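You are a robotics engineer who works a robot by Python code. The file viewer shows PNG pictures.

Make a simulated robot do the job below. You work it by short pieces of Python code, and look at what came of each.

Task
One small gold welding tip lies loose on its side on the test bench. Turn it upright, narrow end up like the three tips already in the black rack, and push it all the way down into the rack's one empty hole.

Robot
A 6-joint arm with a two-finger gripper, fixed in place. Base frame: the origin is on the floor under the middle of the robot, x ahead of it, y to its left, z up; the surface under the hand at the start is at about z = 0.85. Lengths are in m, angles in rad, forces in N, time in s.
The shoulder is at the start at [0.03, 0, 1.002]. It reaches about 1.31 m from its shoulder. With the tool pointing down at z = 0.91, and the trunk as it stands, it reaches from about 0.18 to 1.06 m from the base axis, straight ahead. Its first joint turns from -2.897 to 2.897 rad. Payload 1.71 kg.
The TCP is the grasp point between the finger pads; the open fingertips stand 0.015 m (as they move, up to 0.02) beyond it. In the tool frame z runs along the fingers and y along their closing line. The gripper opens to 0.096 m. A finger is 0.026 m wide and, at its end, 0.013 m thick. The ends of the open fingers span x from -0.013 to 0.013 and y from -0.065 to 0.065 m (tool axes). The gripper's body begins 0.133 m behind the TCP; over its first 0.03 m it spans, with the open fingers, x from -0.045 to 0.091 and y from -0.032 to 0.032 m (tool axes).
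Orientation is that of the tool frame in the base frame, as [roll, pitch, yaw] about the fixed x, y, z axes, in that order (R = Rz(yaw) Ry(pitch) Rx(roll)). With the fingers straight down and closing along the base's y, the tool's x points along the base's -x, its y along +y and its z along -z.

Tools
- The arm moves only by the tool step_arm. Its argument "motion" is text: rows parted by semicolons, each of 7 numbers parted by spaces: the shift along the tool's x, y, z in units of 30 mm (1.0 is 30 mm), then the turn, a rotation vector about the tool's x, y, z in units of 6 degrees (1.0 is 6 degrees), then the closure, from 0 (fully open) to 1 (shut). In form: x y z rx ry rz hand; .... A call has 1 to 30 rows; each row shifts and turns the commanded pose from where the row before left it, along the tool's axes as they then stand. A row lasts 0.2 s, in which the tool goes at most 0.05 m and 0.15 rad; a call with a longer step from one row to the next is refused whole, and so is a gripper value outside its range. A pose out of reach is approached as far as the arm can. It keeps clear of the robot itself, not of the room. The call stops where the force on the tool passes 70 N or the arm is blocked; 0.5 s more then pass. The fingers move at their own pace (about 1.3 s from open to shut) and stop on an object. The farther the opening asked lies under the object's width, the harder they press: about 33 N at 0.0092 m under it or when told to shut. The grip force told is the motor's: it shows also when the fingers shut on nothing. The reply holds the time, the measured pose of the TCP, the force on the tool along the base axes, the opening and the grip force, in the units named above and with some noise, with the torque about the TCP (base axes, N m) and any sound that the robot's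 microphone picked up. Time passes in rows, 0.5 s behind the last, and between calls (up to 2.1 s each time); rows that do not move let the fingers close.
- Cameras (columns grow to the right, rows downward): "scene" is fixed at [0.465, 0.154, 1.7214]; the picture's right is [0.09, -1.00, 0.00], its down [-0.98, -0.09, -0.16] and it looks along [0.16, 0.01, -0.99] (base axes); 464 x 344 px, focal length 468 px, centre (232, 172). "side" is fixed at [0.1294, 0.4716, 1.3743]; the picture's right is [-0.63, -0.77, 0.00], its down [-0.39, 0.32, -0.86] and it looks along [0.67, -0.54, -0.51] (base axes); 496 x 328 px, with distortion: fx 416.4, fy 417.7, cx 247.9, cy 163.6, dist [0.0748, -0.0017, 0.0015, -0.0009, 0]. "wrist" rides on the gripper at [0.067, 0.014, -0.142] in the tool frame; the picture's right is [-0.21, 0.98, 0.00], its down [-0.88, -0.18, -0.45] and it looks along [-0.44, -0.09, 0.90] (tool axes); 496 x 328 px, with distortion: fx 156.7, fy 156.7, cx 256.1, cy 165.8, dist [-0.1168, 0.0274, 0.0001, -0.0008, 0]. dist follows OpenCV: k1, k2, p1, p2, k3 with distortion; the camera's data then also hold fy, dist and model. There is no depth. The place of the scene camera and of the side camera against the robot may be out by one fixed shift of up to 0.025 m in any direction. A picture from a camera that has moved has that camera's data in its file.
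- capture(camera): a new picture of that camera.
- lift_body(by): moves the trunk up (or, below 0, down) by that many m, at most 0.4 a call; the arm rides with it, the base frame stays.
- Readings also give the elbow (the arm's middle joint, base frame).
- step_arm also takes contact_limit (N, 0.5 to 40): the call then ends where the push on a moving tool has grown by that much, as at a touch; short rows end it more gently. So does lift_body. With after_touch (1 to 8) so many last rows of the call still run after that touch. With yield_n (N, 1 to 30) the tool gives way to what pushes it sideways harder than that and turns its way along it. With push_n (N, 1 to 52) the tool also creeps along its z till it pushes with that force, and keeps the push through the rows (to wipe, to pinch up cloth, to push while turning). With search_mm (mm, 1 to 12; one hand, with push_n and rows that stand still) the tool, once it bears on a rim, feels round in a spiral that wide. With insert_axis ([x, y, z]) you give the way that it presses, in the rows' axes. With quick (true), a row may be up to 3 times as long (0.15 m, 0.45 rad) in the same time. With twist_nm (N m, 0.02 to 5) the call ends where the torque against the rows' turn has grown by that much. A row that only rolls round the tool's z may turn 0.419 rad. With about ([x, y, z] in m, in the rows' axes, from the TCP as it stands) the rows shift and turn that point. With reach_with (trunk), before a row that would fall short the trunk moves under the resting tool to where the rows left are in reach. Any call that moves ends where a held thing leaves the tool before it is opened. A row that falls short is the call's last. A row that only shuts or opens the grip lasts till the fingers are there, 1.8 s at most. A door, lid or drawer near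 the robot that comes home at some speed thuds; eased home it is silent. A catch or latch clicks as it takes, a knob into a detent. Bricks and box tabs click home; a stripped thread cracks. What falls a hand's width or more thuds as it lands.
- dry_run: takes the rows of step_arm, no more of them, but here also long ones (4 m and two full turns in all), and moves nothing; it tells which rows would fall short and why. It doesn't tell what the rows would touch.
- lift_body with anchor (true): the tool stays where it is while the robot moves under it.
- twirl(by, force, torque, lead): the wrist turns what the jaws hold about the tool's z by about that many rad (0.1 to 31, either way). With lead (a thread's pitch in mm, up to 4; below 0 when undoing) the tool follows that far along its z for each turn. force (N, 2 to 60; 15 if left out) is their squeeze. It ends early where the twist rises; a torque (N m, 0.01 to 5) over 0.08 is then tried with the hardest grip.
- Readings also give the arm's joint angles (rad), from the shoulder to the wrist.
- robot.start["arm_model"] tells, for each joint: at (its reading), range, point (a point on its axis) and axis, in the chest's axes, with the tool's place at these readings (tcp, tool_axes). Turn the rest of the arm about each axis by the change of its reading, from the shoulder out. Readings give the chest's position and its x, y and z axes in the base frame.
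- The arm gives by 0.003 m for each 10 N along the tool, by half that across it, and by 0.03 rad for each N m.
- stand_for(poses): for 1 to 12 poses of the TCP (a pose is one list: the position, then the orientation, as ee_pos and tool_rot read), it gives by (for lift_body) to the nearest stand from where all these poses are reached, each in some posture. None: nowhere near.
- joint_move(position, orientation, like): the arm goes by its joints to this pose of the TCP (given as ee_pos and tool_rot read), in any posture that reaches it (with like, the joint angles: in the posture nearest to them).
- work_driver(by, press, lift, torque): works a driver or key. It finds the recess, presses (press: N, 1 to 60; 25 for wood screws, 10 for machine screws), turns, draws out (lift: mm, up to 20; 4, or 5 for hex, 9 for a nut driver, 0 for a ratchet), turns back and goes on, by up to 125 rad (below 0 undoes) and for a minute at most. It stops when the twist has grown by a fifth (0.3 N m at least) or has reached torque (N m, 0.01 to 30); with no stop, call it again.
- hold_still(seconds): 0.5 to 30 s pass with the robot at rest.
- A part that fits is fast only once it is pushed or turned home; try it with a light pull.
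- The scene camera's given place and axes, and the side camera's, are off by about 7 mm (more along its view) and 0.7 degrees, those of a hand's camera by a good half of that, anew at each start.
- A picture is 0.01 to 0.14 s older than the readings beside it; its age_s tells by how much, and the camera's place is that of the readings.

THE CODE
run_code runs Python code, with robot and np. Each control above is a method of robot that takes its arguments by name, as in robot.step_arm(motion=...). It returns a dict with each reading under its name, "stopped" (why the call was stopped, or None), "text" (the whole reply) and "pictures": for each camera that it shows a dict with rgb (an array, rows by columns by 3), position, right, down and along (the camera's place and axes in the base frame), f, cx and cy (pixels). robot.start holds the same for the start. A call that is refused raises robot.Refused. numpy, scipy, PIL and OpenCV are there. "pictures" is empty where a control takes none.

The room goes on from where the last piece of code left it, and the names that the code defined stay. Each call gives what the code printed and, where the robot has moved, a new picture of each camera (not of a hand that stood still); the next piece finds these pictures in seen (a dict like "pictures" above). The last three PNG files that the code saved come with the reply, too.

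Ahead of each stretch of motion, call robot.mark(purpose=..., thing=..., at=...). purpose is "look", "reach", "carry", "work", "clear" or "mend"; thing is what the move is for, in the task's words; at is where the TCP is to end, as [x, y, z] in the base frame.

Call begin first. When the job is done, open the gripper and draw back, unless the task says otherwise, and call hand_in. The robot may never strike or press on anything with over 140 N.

Request:
begin()

```text
The code runs in /workdir/runs/start0.
time: 0.0
ee_pos: [0.5258, -0.1542, 1.1089]
tool_rot: [-3.141, -0.003, -3.141]
wrist_force: [0.1, 0.4, 0.7]
torque: [0.01, 0.0, 0.03]
finger_gap: 0.0957
gripper_force: 0.1
joint angles: [0.314, -0.086, 0.0, 1.855, 0.003, 1.557, -0.314]
elbow: [-0.0064, 0.0153, 1.501]
trunk travel left (down, up): [-0.169, 0.221]
chest position: [0.0158, -0.0005, 1.0006]
chest axes: [[0.9999, -0.0002, -0.0156], [0.0002, 1.0, 0.0], [0.0156, 0.0, 0.9999]]
at 0 s; pictures: scene, wrist, side
```

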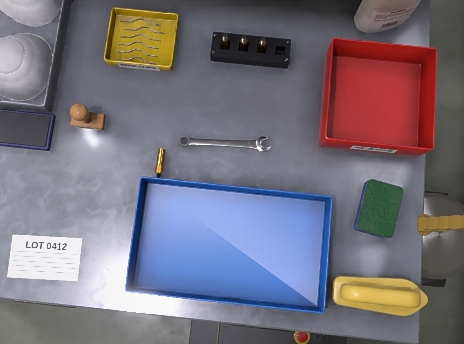

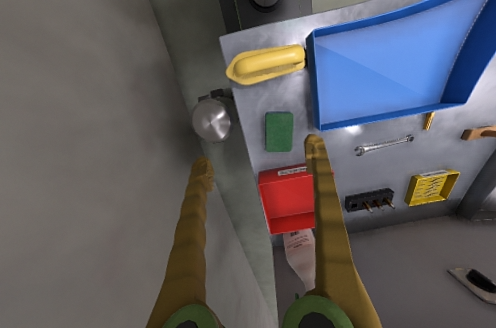

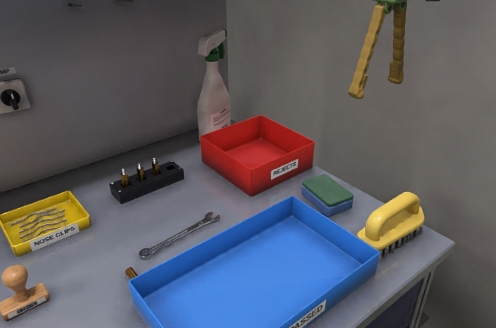

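```python
from PIL import Image
import cv2
print(robot.start.keys())
print(robot.start['arm_model'])
P=robot.start['pictures']
for k,v in P.items():
    print(k,{a:b for a,b in v.items() if a!='rgb'})
def crop(p,x0,y0,x1,y1,s,name):
    im=p['rgb'] if isinstance(p,dict) else p
    Image.fromarray(np.clip(im,0,255).astype(np.uint8)[y0:y1,x0:x1]).resize(((x1-x0)*s,(y1-y0)*s),Image.BICUBIC).save(name)
crop(P['scene'],130,130,200,200,12,'a.png')
crop(P['scene'],200,15,305,85,10,'b.png')
crop(P['side'],100,140,200,215,10,'c.png')
```

```text
dict_keys(['stopped', 'text', 'time', 'ee_pos', 'tool_rot', 'wrist_force', 'torque', 'finger_gap', 'gripper_force', 'joint angles', 'elbow', 'trunk travel left (down, up)', 'chest position', 'chest axes', 'pictures', 'arm_model'])
{'at': [0.31381, -0.08517, 0.0, 1.85616, 0.00401, 1.55683, -0.31346], 'range': [[-2.86234, 2.86234], [-0.90757, 1.46608], [0.0, 0.0], [0.48869, 2.9147], [-2.86234, 2.86234], [-2.00713, 2.00713], [-3.00197, 3.00197]], 'point': [[0.0171, 0.0, -0.1774], [0.0144, 0.0, 0.0006], [-0.0001, 0.0039, 0.1496], [-0.0337, 0.0131, 0.4973], [0.3888, -0.1234, 0.3742], [0.4839, -0.1542, 0.3757], [0.4859, -0.1543, 0.3107]], 'axis': [[0.0156, 0.0, -0.9999], [0.0, 0.0, 0.0], [0.0, 0.0, 0.0], [0.0, 0.0, 0.0], [0.9511, -0.3086, 0.0148], [0.3085, 0.9512, 0.0088], [0.0301, -0.0005, -0.9996]], 'slides': [False, False, False, False, False, False, False], 'tcp': [0.4915, -0.1544, 0.1238], 'tool_axes': [[-0.9996, 0.0004, -0.0301], [0.0004, 1.0, -0.0005], [0.0301, -0.0005, -0.9996]]}
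scene {'position': array([0.465 , 0.154 , 1.7214]), 'right': array([ 0.0906, -0.9959,  0.    ]), 'down': array([-0.9836, -0.0895, -0.1563]), 'along': array([ 0.1557,  0.0142, -0.9877]), 'f': 468.3, 'cx': 232.0, 'cy': 172.0, 'age_s': 0.138}
wrist {'position': array([ 0.46  , -0.1416,  1.2497]), 'right': array([ 0.2072,  0.9783, -0.0013]), 'down': array([ 0.8773, -0.1852,  0.4426]), 'along': array([ 0.4327, -0.0928, -0.8967]), 'f': 156.7, 'cx': 256.1, 'cy': 165.8, 'fy': 156.7, 'dist': array([-1.168e-01,  2.740e-02,  1.000e-04, -8.000e-04,  0.000e+00]), 'model': 'radial', 'age_s': 0.136}
side {'position': array([0.1294, 0.4716, 1.3743]), 'right': array([-0.6331, -0.7741,  0.    ]), 'down': array([-0.3947,  0.3228, -0.8602]), 'along': array([ 0.6659, -0.5446, -0.5099]), 'f': 416.4, 'cx': 247.9, 'cy': 163.6, 'fy': 417.7, 'dist': array([ 0.0748, -0.0017,  0.0015, -0.0009,  0.    ]), 'model': 'radial', 'age_s': 0.136}
at 0 s; pictures: a.png, b.png, c.png
```

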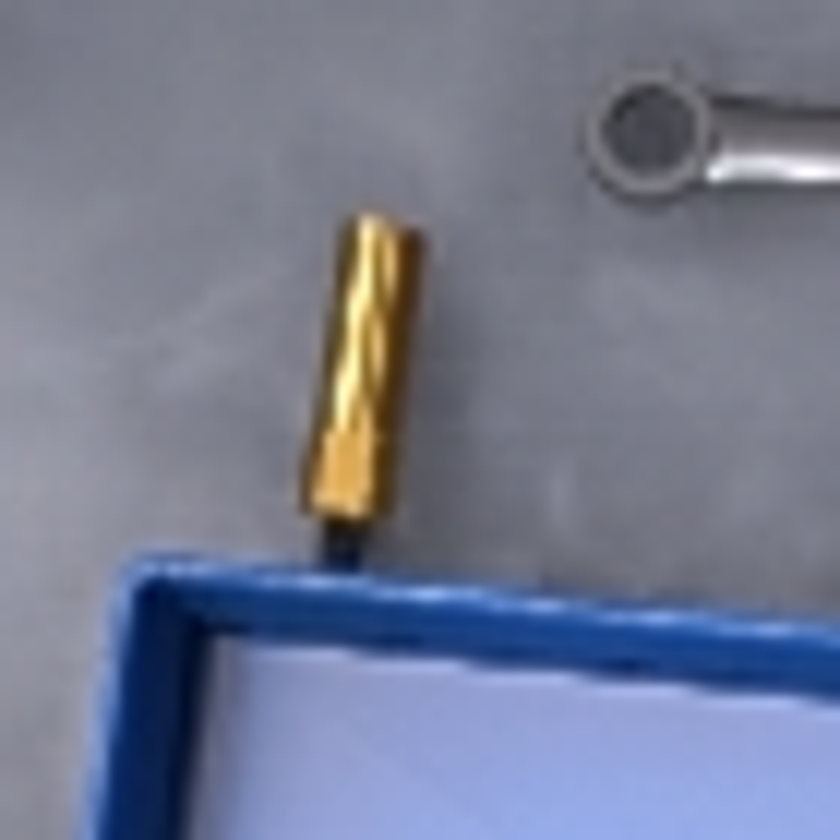

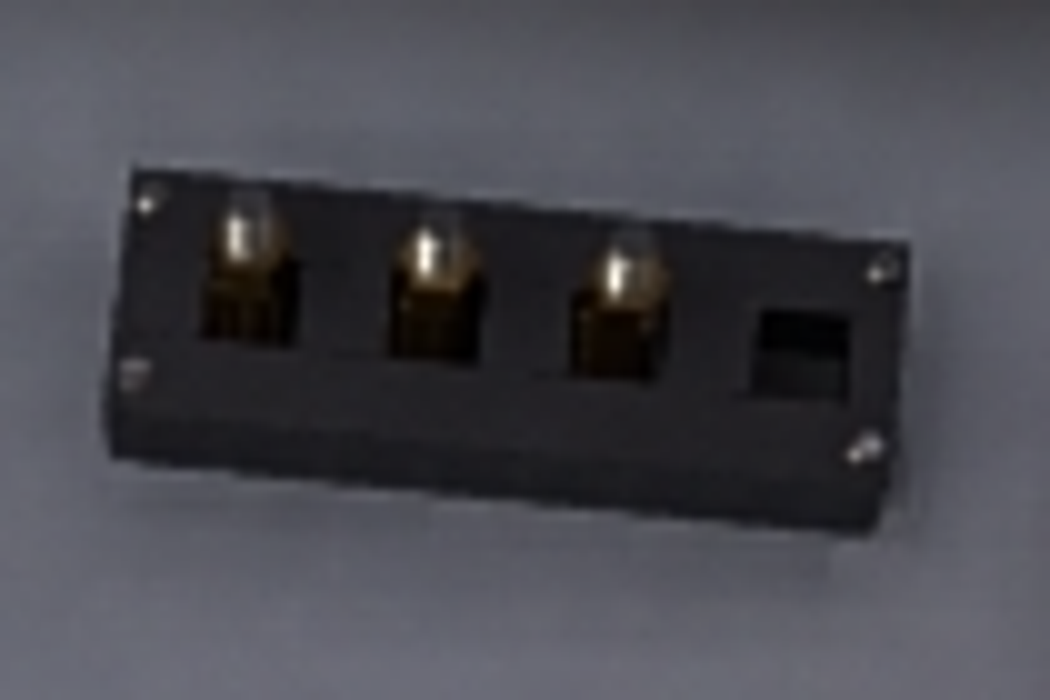

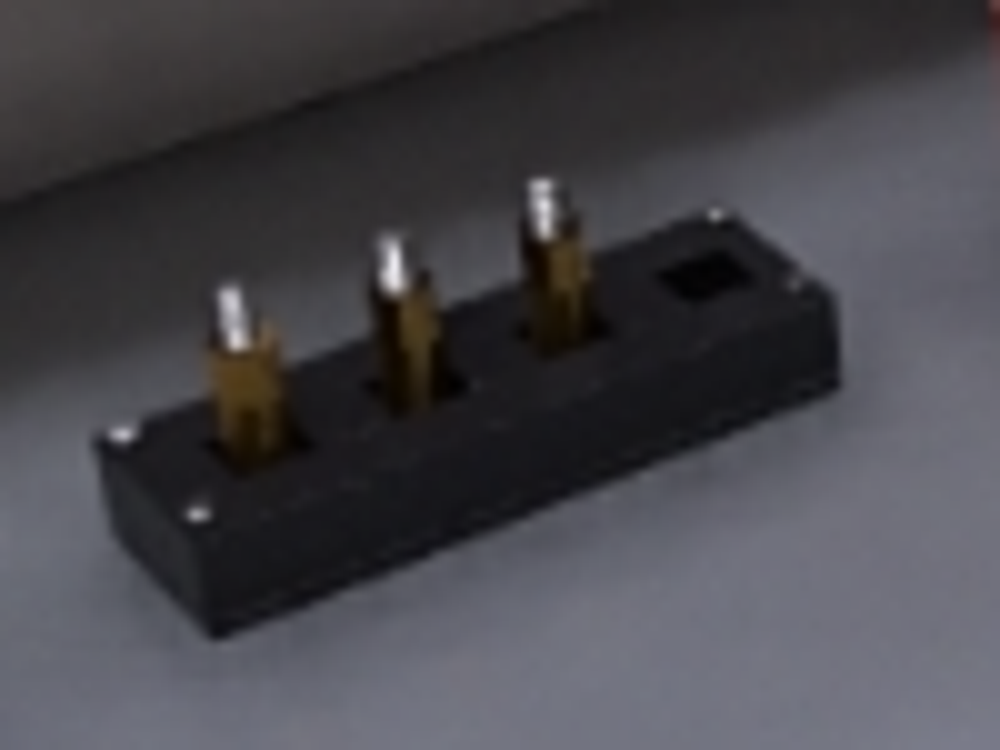

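```python
from scipy.spatial.transform import Rotation as Rot
def cap(c,n=1):
    ps=[]
    for i in range(n):
        r=robot.capture(camera=c); ps.append(r['pictures'][c])
    p=dict(ps[-1]); p['rgb']=np.mean([q['rgb'].astype(float) for q in ps],0)
    for k in ['position','right','down','along']: p[k]=np.mean([q[k] for q in ps],0)
    return p
def KD(p):
    return np.array([[p['f'],0,p['cx']],[0,p.get('fy',p['f']),p['cy']],[0,0,1.]]),np.array(p.get('dist',np.zeros(5)),float)
def RC(p): return np.array([p['right'],p['down'],p['along']]).T
def ray(p,u,v):
    K,D=KD(p)
    n=cv2.undistortPointsIter(np.array([[[u,v]]],float),K,D,None,None,(3,100,1e-9))[0,0]
    d=RC(p)@np.array([n[0],n[1],1]); return np.array(p['position']),d/np.linalg.norm(d)
def onz(p,u,v,z):
    o,d=ray(p,u,v); return o+d*(z-o[2])/d[2]
def proj(p,X):
    K,D=KD(p); X=np.atleast_2d(X).astype(float)
    Xc=(X-p['position'])@RC(p)
    return cv2.projectPoints(Xc,np.zeros(3),np.zeros(3),K,D)[0][:,0]
def tri(*obs):
    A=np.zeros((3,3));b=np.zeros(3);rs=[ray(*o) for o in obs]
    for o,d in rs:
        M=np.eye(3)-np.outer(d,d);A+=M;b+=M@o
    X=np.linalg.solve(A,b)
    return X.round(4),[round(float(np.linalg.norm(np.cross(X-o,d))),4) for o,d in rs]
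S0=cap('scene',8);D0=cap('side',8);W0=cap('wrist',8)
crop(S0,0,0,464,344,3,'a.png');crop(D0,0,0,496,328,3,'b.png');crop(W0,200,0,496,260,5,'c.png')
```

```text
at 0 s; pictures: a.png, b.png, c.png
```

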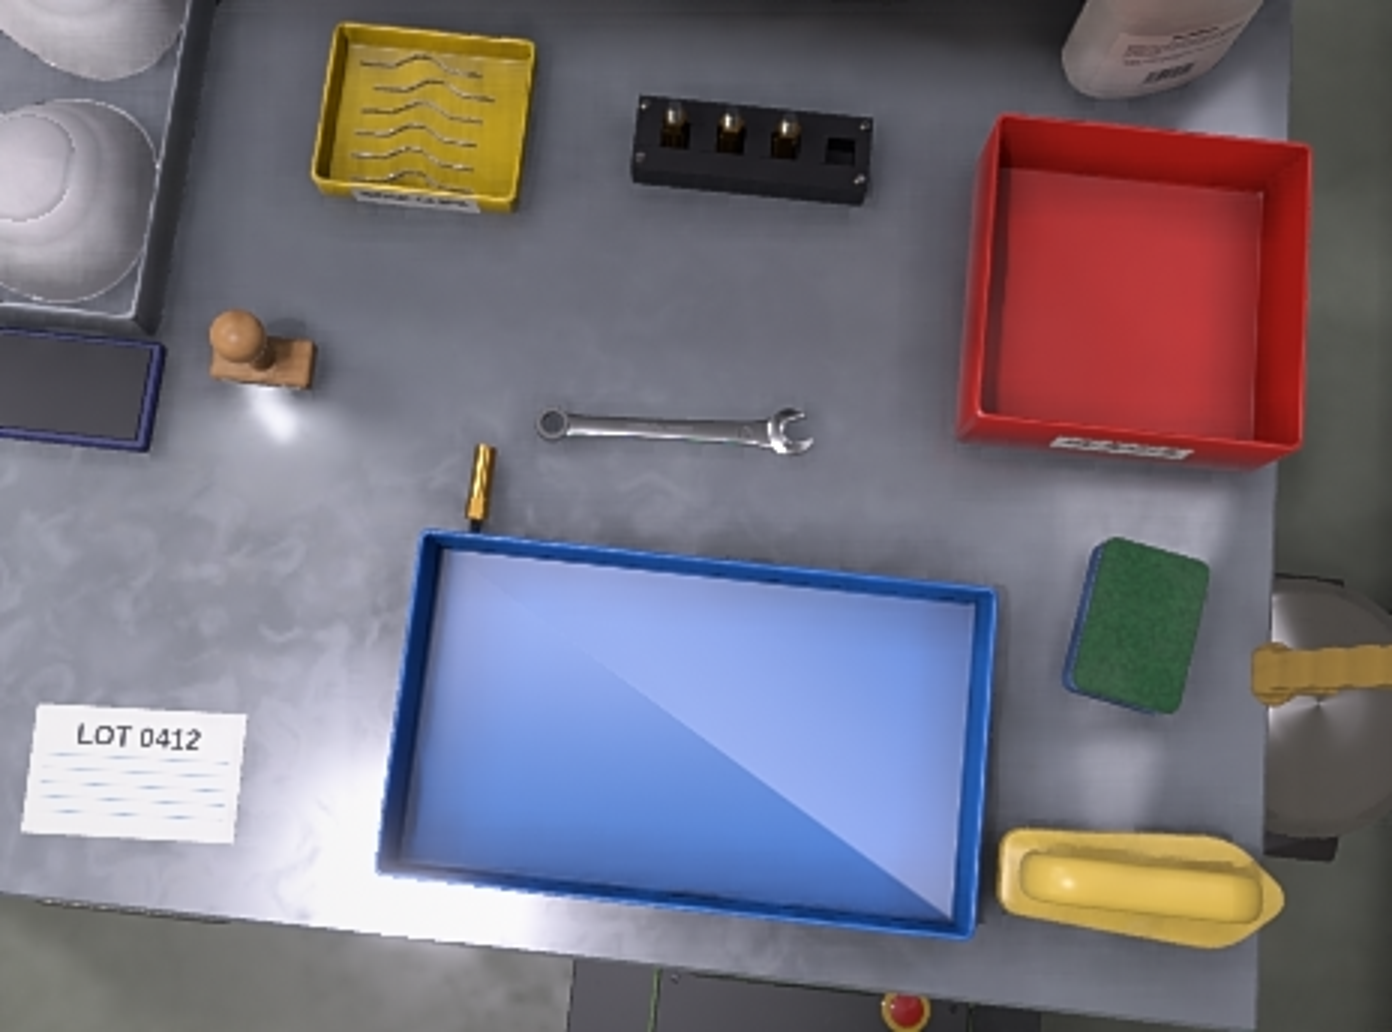

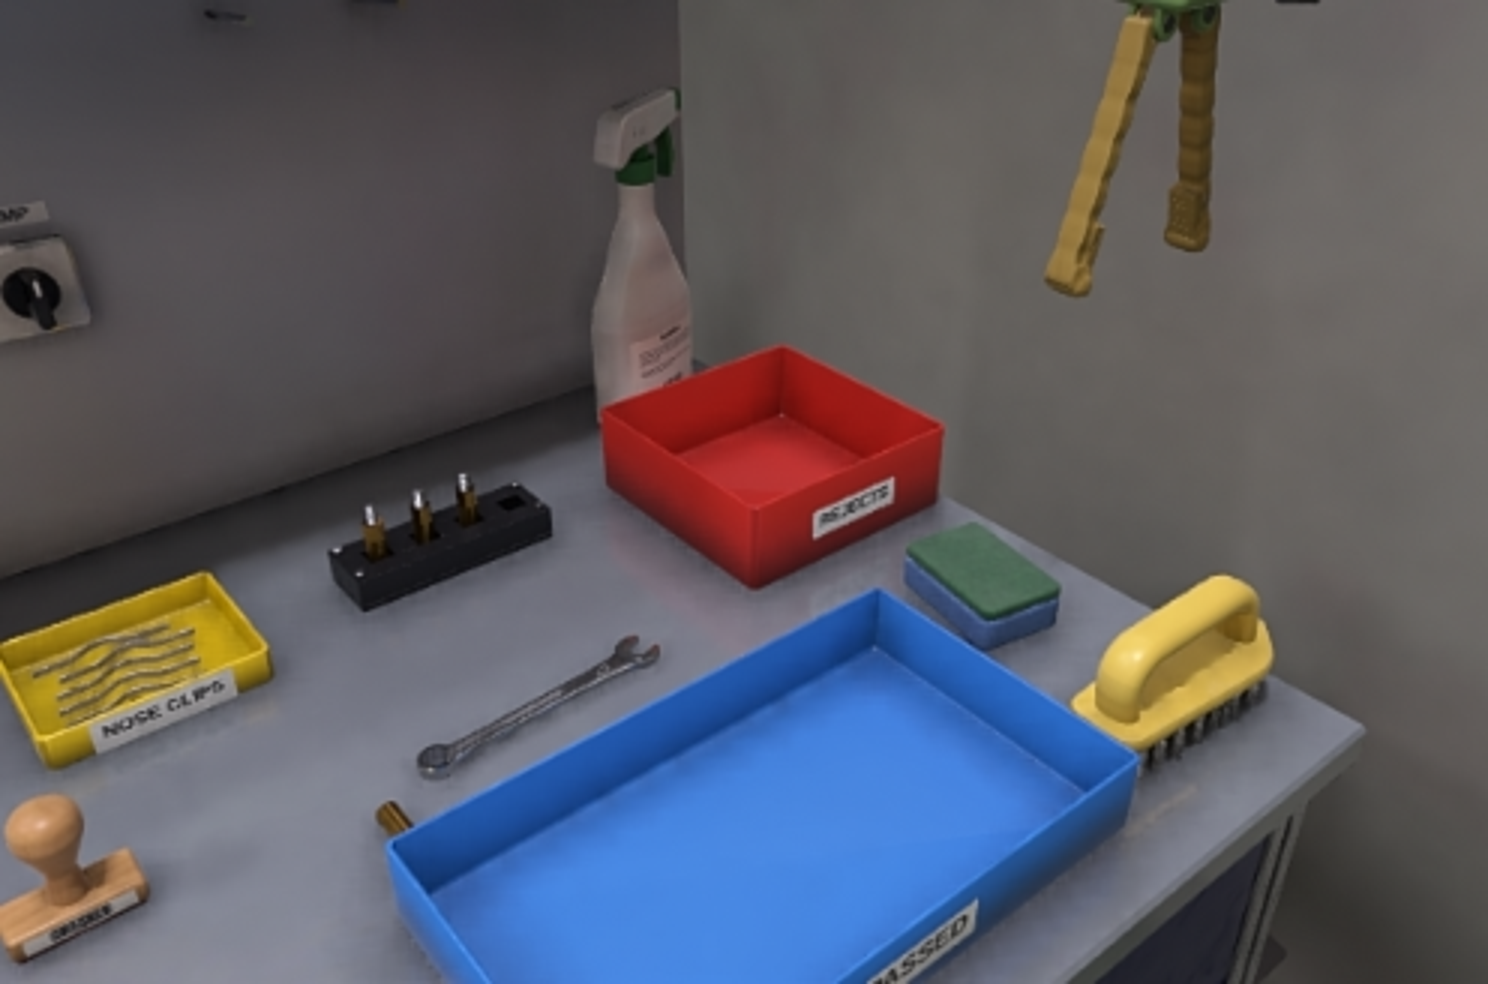

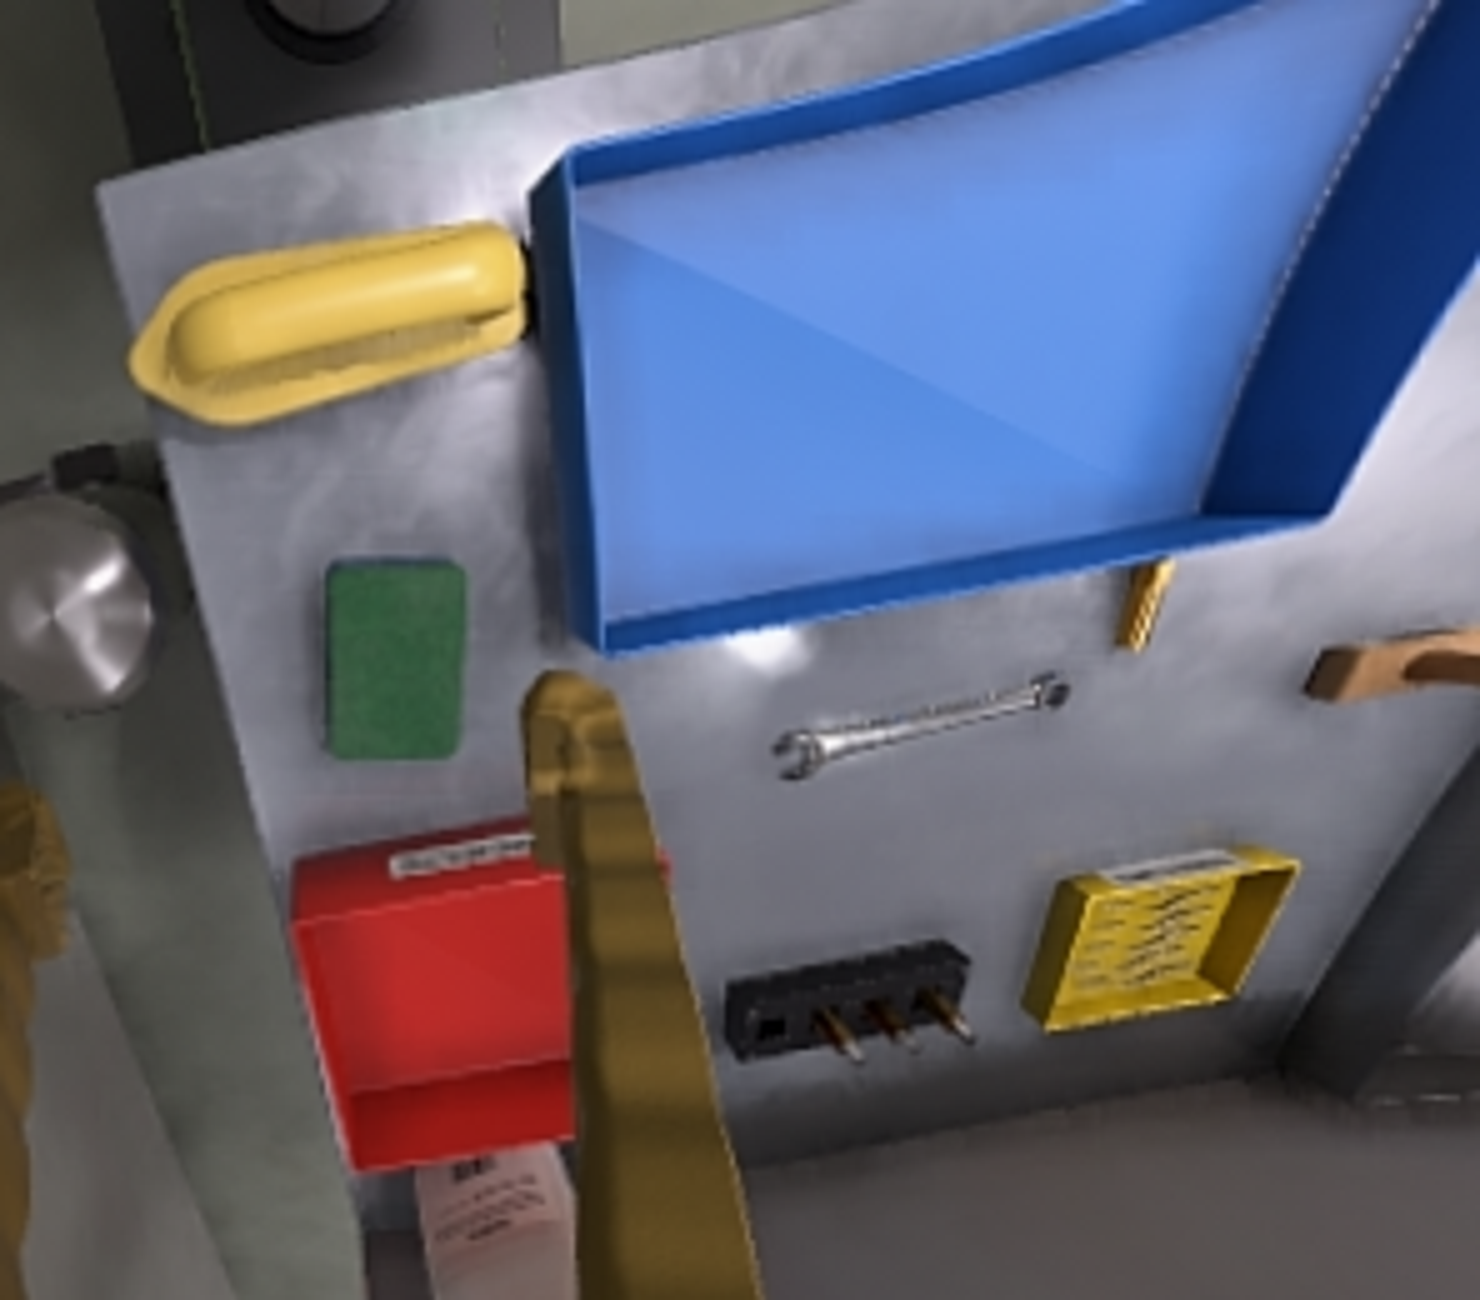

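```python
def s3(x,y): return (x/3,y/3)
def w5(x,y): return (200+x/5,y/5)
L={ # scene, side, wrist0
'blue_far_left':(s3(423,531),s3(388,845),w5(1330,517)),
'blue_far_right':(s3(996,589),s3(878,589),w5(606,657)),
'blue_near_right':(s3(973,937),s3(1138,757),w5(567,151)),
'blue_in_far_right':(s3(975,604),s3(876,647),None),
'red_near_left':(s3(967,414),s3(753,506),None),
'red_near_right':(s3(1301,447),s3(944,428),w5(294,921)),
'red_far_right':(s3(1311,145),s3(783,346),w5(355,1171)),
'red_far_left':(s3(999,115),s3(602,412),None),
'ring':(s3(552,423),s3(435,757),w5(1051,690)),
'rack_hole':((200+803/10,15+354/10),(100+706/10,140+276/10),w5(771,1027)),
'tip3top':((200+632/10,15+243/10),(100+543/10,140+183/10),w5(859,1058)),
'tip1top':((200+250/10,15+200/10),(100+231/10,140+288/10),w5(971,1040)),
'sc_fl':((200+147/10,15+203/10),(100+123/10,140+434/10),None),
'sc_nl':((200+133/10,15+372/10),(100+198/10,140+513/10),None),
'sc_fr':((200+880/10,15+269/10),(100+716/10,140+215/10),None),
'sc_nr':((200+865/10,15+447/10),(100+796/10,140+281/10),None),
'tipbase':((130+386/12,130+220/12),s3(386,811),w5(1131,648)),
'yel_far_right':(s3(535,40),s3(207,572),w5(1045,1030)),
'bench_corner':(None,s3(1365,728),w5(97,187)),
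}
for k,(a,b,c) in L.items():
    print(k)
    if a and b: print('  s+d',tri((S0,*a),(D0,*b)))
    if a and c: print('  s+w',tri((S0,*a),(W0,*c)))
    if b and c: print('  d+w',tri((D0,*b),(W0,*c)))
for q in [(386,220),(347,515),(343,565)]:
    print(onz(S0,130+q[0]/12,130+q[1]/12,0.857))
print(onz(D0,*s3(0,578),0.85),onz(D0,*s3(590,385),0.85))
```

```text
blue_far_left
  s+d (array([0.5705, 0.325 , 0.9205]), [0.0041, 0.0041])
  s+w (array([0.5702, 0.3247, 0.9048]), [0.0001, 0.0001])
  d+w (array([0.5744, 0.3243, 0.9106]), [0.0066, 0.0066])
blue_far_right
  s+d (array([ 0.5687, -0.0043,  0.923 ]), [0.0063, 0.0063])
  s+w (array([ 0.5694, -0.0137,  0.9039]), [0.0028, 0.0028])
  d+w (array([ 0.577 , -0.0129,  0.9099]), [0.0071, 0.0071])
blue_near_right
  s+d (array([ 0.3767, -0.0029,  0.9236]), [0.0065, 0.0065])
  s+w (array([ 0.3706, -0.0125,  0.8939]), [0.0026, 0.0026])
  d+w (array([ 0.3828, -0.0149,  0.9101]), [0.0065, 0.0065])
blue_in_far_right
  s+d (array([ 5.636e-01, -5.000e-04,  8.827e-01]), [0.0063, 0.0063])
red_near_left
  s+d (array([0.6615, 0.0222, 0.9498]), [0.0049, 0.0049])
red_near_right
  s+d (array([ 0.6631, -0.1656,  0.9443]), [0.0078, 0.0078])
  s+w (array([ 0.6614, -0.1773,  0.9327]), [0.0013, 0.0013])
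  d+w (array([ 0.6727, -0.1759,  0.931 ]), [0.0083, 0.0083])
red_far_right
  s+d (array([ 0.8428, -0.1652,  0.9474]), [0.0086, 0.0086])
  s+w (array([ 0.8448, -0.1782,  0.9315]), [0.0001, 0.0001])
  d+w (array([ 0.8612, -0.177 ,  0.9296]), [0.0093, 0.0093])
red_far_left
  s+d (array([0.8462, 0.0148, 0.9424]), [0.007, 0.007])
ring
  s+d (array([0.6495, 0.2635, 0.8834]), [0.0055, 0.0055])
  s+w (array([0.6519, 0.2616, 0.86  ]), [0.0004, 0.0004])
  d+w (array([0.6573, 0.2612, 0.8684]), [0.0089, 0.0089])
rack_hole
  s+d (array([0.8333, 0.1036, 0.9023]), [0.0075, 0.0075])
  s+w (array([0.8374, 0.096 , 0.8834]), [0.0004, 0.0004])
  d+w (array([0.8472, 0.1001, 0.8865]), [0.009, 0.009])
tip3top
  s+d (array([0.8358, 0.1376, 0.9368]), [0.0072, 0.0072])
  s+w (array([0.8392, 0.1311, 0.9205]), [0.0002, 0.0002])
  d+w (array([0.8487, 0.1357, 0.9232]), [0.0082, 0.0082])
tip1top
  s+d (array([0.8374, 0.2059, 0.9366]), [0.0069, 0.0069])
  s+w (array([0.84  , 0.2005, 0.9235]), [0.0006, 0.0006])
  d+w (array([0.8495, 0.2059, 0.925 ]), [0.007, 0.007])
sc_fl
  s+d (array([0.8507, 0.2274, 0.904 ]), [0.0075, 0.0075])
sc_nl
  s+d (array([0.8185, 0.2268, 0.9016]), [0.0073, 0.0073])
sc_fr
  s+d (array([0.8498, 0.091 , 0.9054]), [0.0076, 0.0076])
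sc_nr
  s+d (array([0.8155, 0.0913, 0.9047]), [0.0078, 0.0078])
tipbase
  s+d (array([0.6325, 0.3019, 0.8801]), [0.0049, 0.0049])
  s+w (array([0.6335, 0.3002, 0.864 ]), [0.0006, 0.0006])
  d+w (array([0.6387, 0.3014, 0.8688]), [0.0066, 0.0066])
yel_far_right
  s+d (array([0.8913, 0.3004, 0.8968]), [0.007, 0.007])
  s+w (array([0.8932, 0.2965, 0.8836]), [0.0007, 0.0007])
  d+w (array([0.9014, 0.3027, 0.8858]), [0.0076, 0.0076])
bench_corner
  d+w (array([ 0.3436, -0.192 ,  0.8625]), [0.0044, 0.0044])
[0.63429645 0.30153597 0.857     ]
[0.58716624 0.30224711 0.857     ]
[0.5792923  0.30196234 0.857     ]
[1.05865297 0.40311785 0.85      ] [ 1.06077869 -0.09991307  0.85      ]
at 0 s; pictures: none, as the robot has not moved
```

```python
from scipy.spatial.transform import Slerp
from scipy.optimize import least_squares
def Rof(r): return Rot.from_euler('xyz',r['tool_rot']).as_matrix()
Rdown=np.diag([-1.,1,-1])
def Ry(d): return Rot.from_euler('y',d,degrees=True).as_matrix()
def Rz(d): return Rot.from_euler('z',d,degrees=True).as_matrix()
def Rx(d): return Rot.from_euler('x',d,degrees=True).as_matrix()
def rows_from(p,R,poses):
    out=[]
    for q,Q,h in poses:
        d=R.T@(np.array(q)-p)/0.03; w=np.degrees(Rot.from_matrix(R.T@Q).as_rotvec())/6
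        out.append(' '.join('%.4f'%x for x in [*d,*w,h])); p=np.array(q);R=Q
    return '; '.join(out)
am=robot.start['arm_model']
ax=np.array(am['axis'],float); ax[1]=ax[3]=[0.3087,0.9512,0.0048]; ax[2]=[0,0,1]
pt=np.array(am['point']); q0=np.array(am['at']); rng=np.array(am['range'])
Cp=np.array(robot.start['chest position']); CA=np.array(robot.start['chest axes']).T
def fk(q,dz=0):
    R=np.eye(3);t=np.zeros(3);pts=[]
    for i in range(7):
        pts.append(CA@(R@pt[i]+t)+Cp+[0,0,dz])
        Ri=Rot.from_rotvec(ax[i]/np.linalg.norm(ax[i])*(q[i]-q0[i])).as_matrix()
        t=t+R@(pt[i]-Ri@pt[i]);R=R@Ri
    return CA@(R@am['tcp']+t)+Cp+[0,0,dz], CA@R@np.array(am['tool_axes']).T, np.array(pts)
def ik(p,R,qi,dz=0):
    idx=[0,1,3,4,5,6]
    def f(x):
        q=np.zeros(7);q[idx]=x;a,B,_=fk(q,dz)
        return np.r_[a-p,0.2*Rot.from_matrix(B.T@R).as_rotvec()]
    s=least_squares(f,np.array(qi)[idx]);q=np.zeros(7);q[idx]=s.x
    return q,s.cost
print(fk(q0)[:2])
th=22
Rg=Ry(-th)@Rdown; print(Rg.round(2))
pg=np.array([0.60,0.301,0.872])
qg,c=ik(pg,Rg,q0);print(qg.round(2),c)
for psi in [-20,-10,0,10,20]:
    Rp=Rz(180+psi)@Ry(90)@Rg
    pp=np.array([0.837,0.096,0.90])-0.013*Rp[:,2]
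    for qi in ([0,0.5,0,2,0,-0.5,3],[0,0.5,0,2,3,0.5,0]):
        q,c=ik(pp,Rp,qi);print(psi,q.round(2),round(c,8),fk(q)[2][[3,4,5]].round(2).tolist())
print(Rp.round(2))
crop(D0,335,0,425,110,10,'a.png');crop(S0,405,200,464,250,14,'b.png');crop(D0,105,150,190,205,14,'c.png')
```

```text
(array([ 0.50915125, -0.1549983 ,  1.11672022]), array([[-9.9996952e-01,  5.9216000e-04,  1.4503130e-02],
       [ 5.9992000e-04,  9.9999992e-01, -5.0602000e-04],
       [-1.4503230e-02, -5.0619000e-04, -9.9996960e-01]]))
[[-0.93  0.    0.37]
 [ 0.    1.    0.  ]
 [-0.37  0.   -0.93]]
[-0.57  0.3   0.    1.97 -0.29  0.77  0.75] 4.323368955313047e-17
-20 [-0.3   0.53  0.    1.9   1.31 -0.62  2.17] 0.0 [[0.27, 0.07, 1.43], [0.53, 0.16, 1.06], [0.61, 0.18, 1.0]]
-20 [-0.3   0.53  0.    1.9   4.45  0.62 -0.97] 0.0 [[0.27, 0.07, 1.43], [0.53, 0.16, 1.06], [0.61, 0.18, 1.0]]
-10 [-0.24  0.5   0.    1.95  1.01 -0.46  2.35] 0.0 [[0.26, 0.06, 1.44], [0.52, 0.12, 1.06], [0.6, 0.14, 1.0]]
-10 [-0.24  0.5   0.    1.95  4.15  0.46 -0.79] 0.0 [[0.26, 0.06, 1.44], [0.52, 0.12, 1.06], [0.59, 0.14, 1.0]]
0 [-0.17  0.48  0.    1.97  0.5  -0.34  2.73] 0.0 [[0.26, 0.04, 1.44], [0.52, 0.08, 1.06], [0.59, 0.1, 1.0]]
0 [-0.17  0.48  0.    1.97  3.64  0.34 -0.41] 0.0 [[0.26, 0.04, 1.44], [0.52, 0.08, 1.06], [0.59, 0.1, 1.0]]
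10 [-0.1   0.48  0.    1.98 -0.24 -0.31  3.34] 0.0 [[0.26, 0.02, 1.44], [0.52, 0.05, 1.06], [0.59, 0.05, 1.0]]
10 [-0.1   0.48  0.    1.98  2.9   0.31  0.2 ] 0.0 [[0.26, 0.02, 1.44], [0.52, 0.05, 1.06], [0.6, 0.05, 1.0]]
20 [-0.02  0.49  0.    1.96 -0.85 -0.41  3.82] 0.0 [[0.27, 0.0, 1.44], [0.53, 0.01, 1.06], [0.61, 0.01, 1.0]]
20 [-0.02  0.49  0.    1.96  2.29  0.41  0.68] 0.0 [[0.27, 0.0, 1.44], [0.53, 0.01, 1.06], [0.61, 0.01, 1.0]]
[[ 0.35  0.34  0.87]
 [ 0.13 -0.94  0.32]
 [ 0.93  0.   -0.37]]
at 0 s; pictures: a.png, b.png, c.png
```

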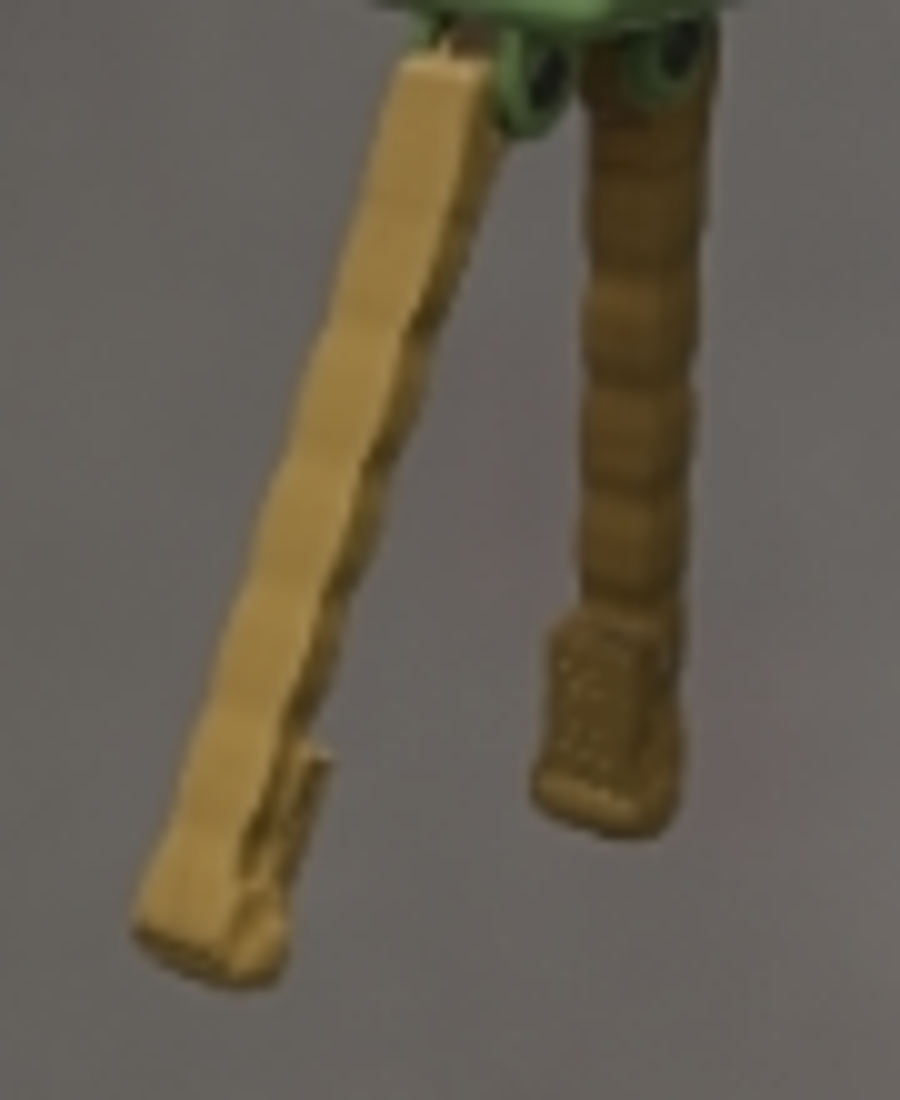

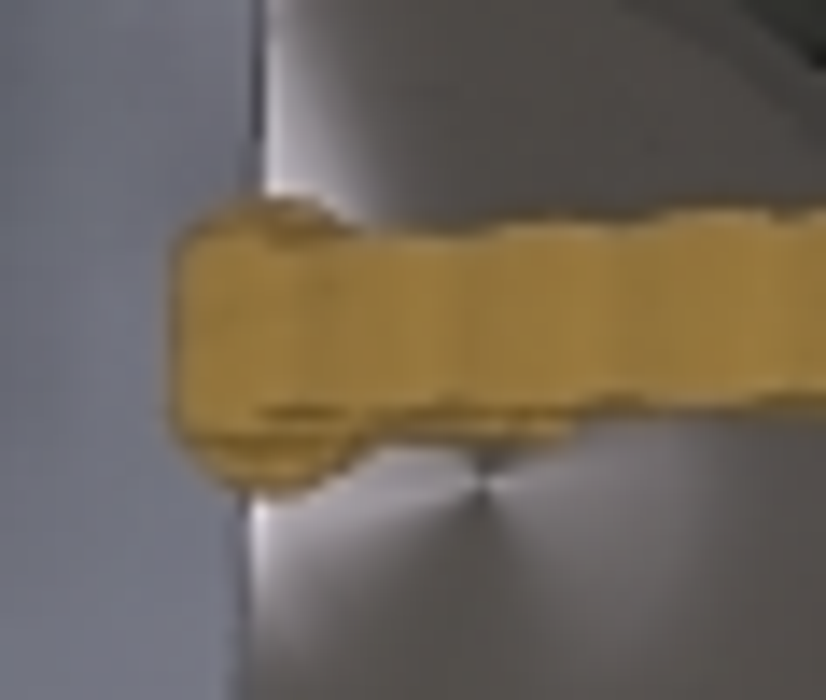

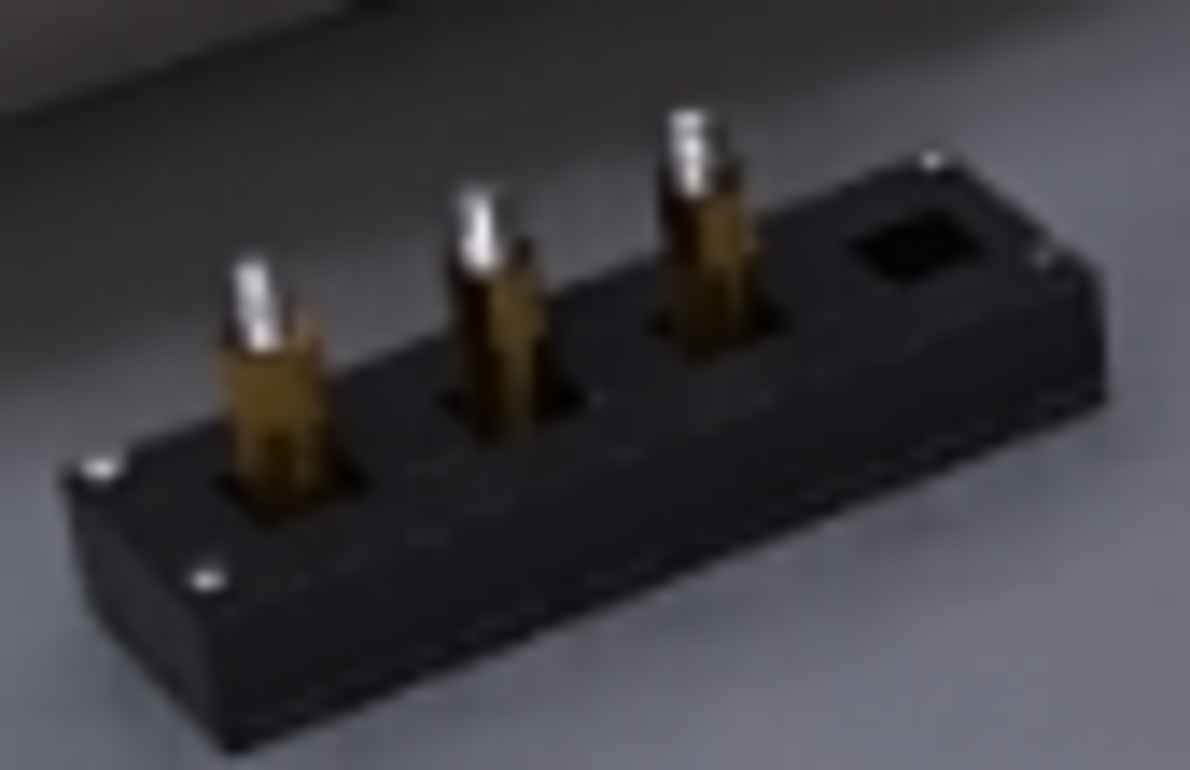

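```python
last=robot.start
def state():
    rs=[robot.capture(camera='scene') for i in range(4)]
    return rs
r_=robot.capture(camera='scene'); print(r_.keys())
def line(p,R,q,Q,h0,h1,n,ease=True):
    sl=Slerp([0,1],Rot.from_matrix([R,Q]));out=[]
    for i in range(1,n+1):
        t=i/n
        if ease: t=0.5*t+0.5*(3*t*t-2*t**3)
        out.append((p+(np.array(q)-p)*t,sl(t).as_matrix(),h0+(h1-h0)*t))
    return out
print(proj(S0,[0.5258,-0.1542+0.065,1.094]),proj(D0,[[0.5258,-0.1542+0.057,1.094],[0.5258,-0.1542-0.057,1.094]]),proj(W0,[[0.5258,-0.1542+0.057,1.094],[0.5258,-0.1542-0.057,1.094]]))
p=np.array(last['ee_pos']);R=Rof(last)
pre=np.array([0.606,0.301,0.945])
m=rows_from(p,R,line(p,R,pre,Rg,0,0.58,15))
print(robot.dry_run(motion=m)['text'])
robot.mark(purpose='reach',thing='gold welding tip',at=pre.tolist())
last=robot.step_arm(motion=m);print(last['text'])
```

```text
dict_keys(['stopped', 'text', 'taken', 'pictures'])
[[417.39867819 216.92634901]] [[358.51542701 105.64966085]
 [397.84256347  90.11396254]] [[309.94344829 147.54914164]
 [207.89493892 167.31466687]]
every row is in reach
time: 4.2
ee_pos: [0.6063, 0.2997, 0.9451]
tool_rot: [-3.139, 0.386, 3.141]
wrist_force: [-0.3, -0.6, -1.2]
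torque: [0.02, 0.01, 0.0]
finger_gap: 0.04
gripper_force: 0.0
joint angles: [-0.576, 0.211, 0.0, 2.288, -0.229, 1.237, 0.616]
elbow: [0.1147, 0.058, 1.4887]
joints allow a turn about the tool's z of: [2.269, -3.491]
trunk travel left (down, up): [-0.169, 0.221]
chest position: [0.0157, -0.0005, 1.0007]
chest axes: [[0.9999, -0.0002, -0.0154], [0.0002, 1.0, 0.0], [0.0154, 0.0, 0.9999]]
at 4 s; pictures: scene, wrist, side
```

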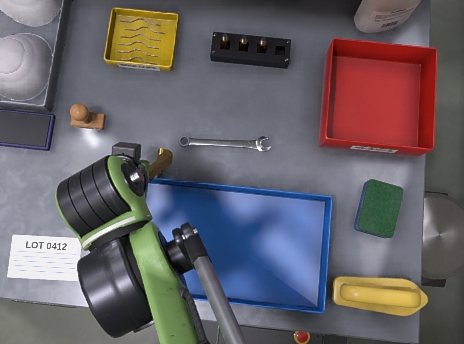

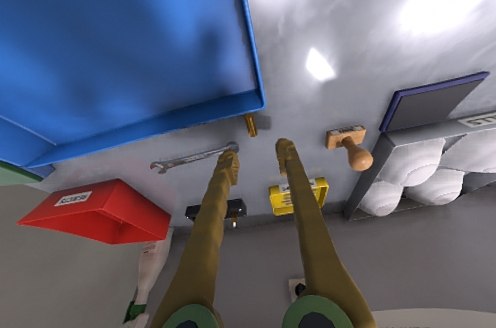

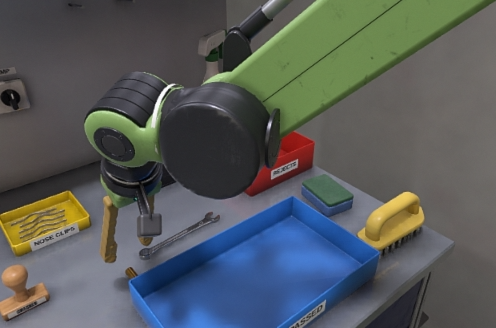

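```python
r1=last
S1=cap('scene',6);D1=cap('side',6);W1=cap('wrist',8)
print({a:b for a,b in W1.items() if a!='rgb'})
p=np.array(last['ee_pos']);R=Rof(last)
T=np.array([[0,0.027,0.018],[0,-0.027,0.018],[0,0,-0.133],[0.067,0.014,-0.142],[0,0,-0.252]])
for c in (S1,D1,W1): print(proj(c,p+T@R.T).round(1).tolist())
crop(S1,40,110,260,344,5,'a.png');crop(D1,60,50,300,310,5,'b.png');crop(W1,200,80,320,190,10,'c.png')
```

```text
{'position': array([0.4897, 0.3146, 1.0504]), 'right': array([0.1928, 0.9782, 0.0777]), 'down': array([ 0.6431, -0.1857,  0.7429]), 'along': array([ 0.741 , -0.0932, -0.6649]), 'f': 156.7, 'cx': 256.1, 'cy': 165.8, 'fy': 156.7, 'dist': array([-1.168e-01,  2.740e-02,  1.000e-04, -8.000e-04,  0.000e+00]), 'model': 'radial', 'age_s': 0.113}
[[140.2, 150.5], [171.3, 153.3], [134.8, 171.5], [121.8, 217.6], [110.4, 194.4]]
[[117.7, 261.9], [150.8, 245.8], [140.0, 194.6], [156.6, 235.8], [145.6, 128.3]]
[[279.9, 153.5], [232.4, 162.7], [255.8, 374.3], [-14315.3, 134198.1], [255.2, -62.8]]
at 4 s; pictures: a.png, b.png, c.png
```

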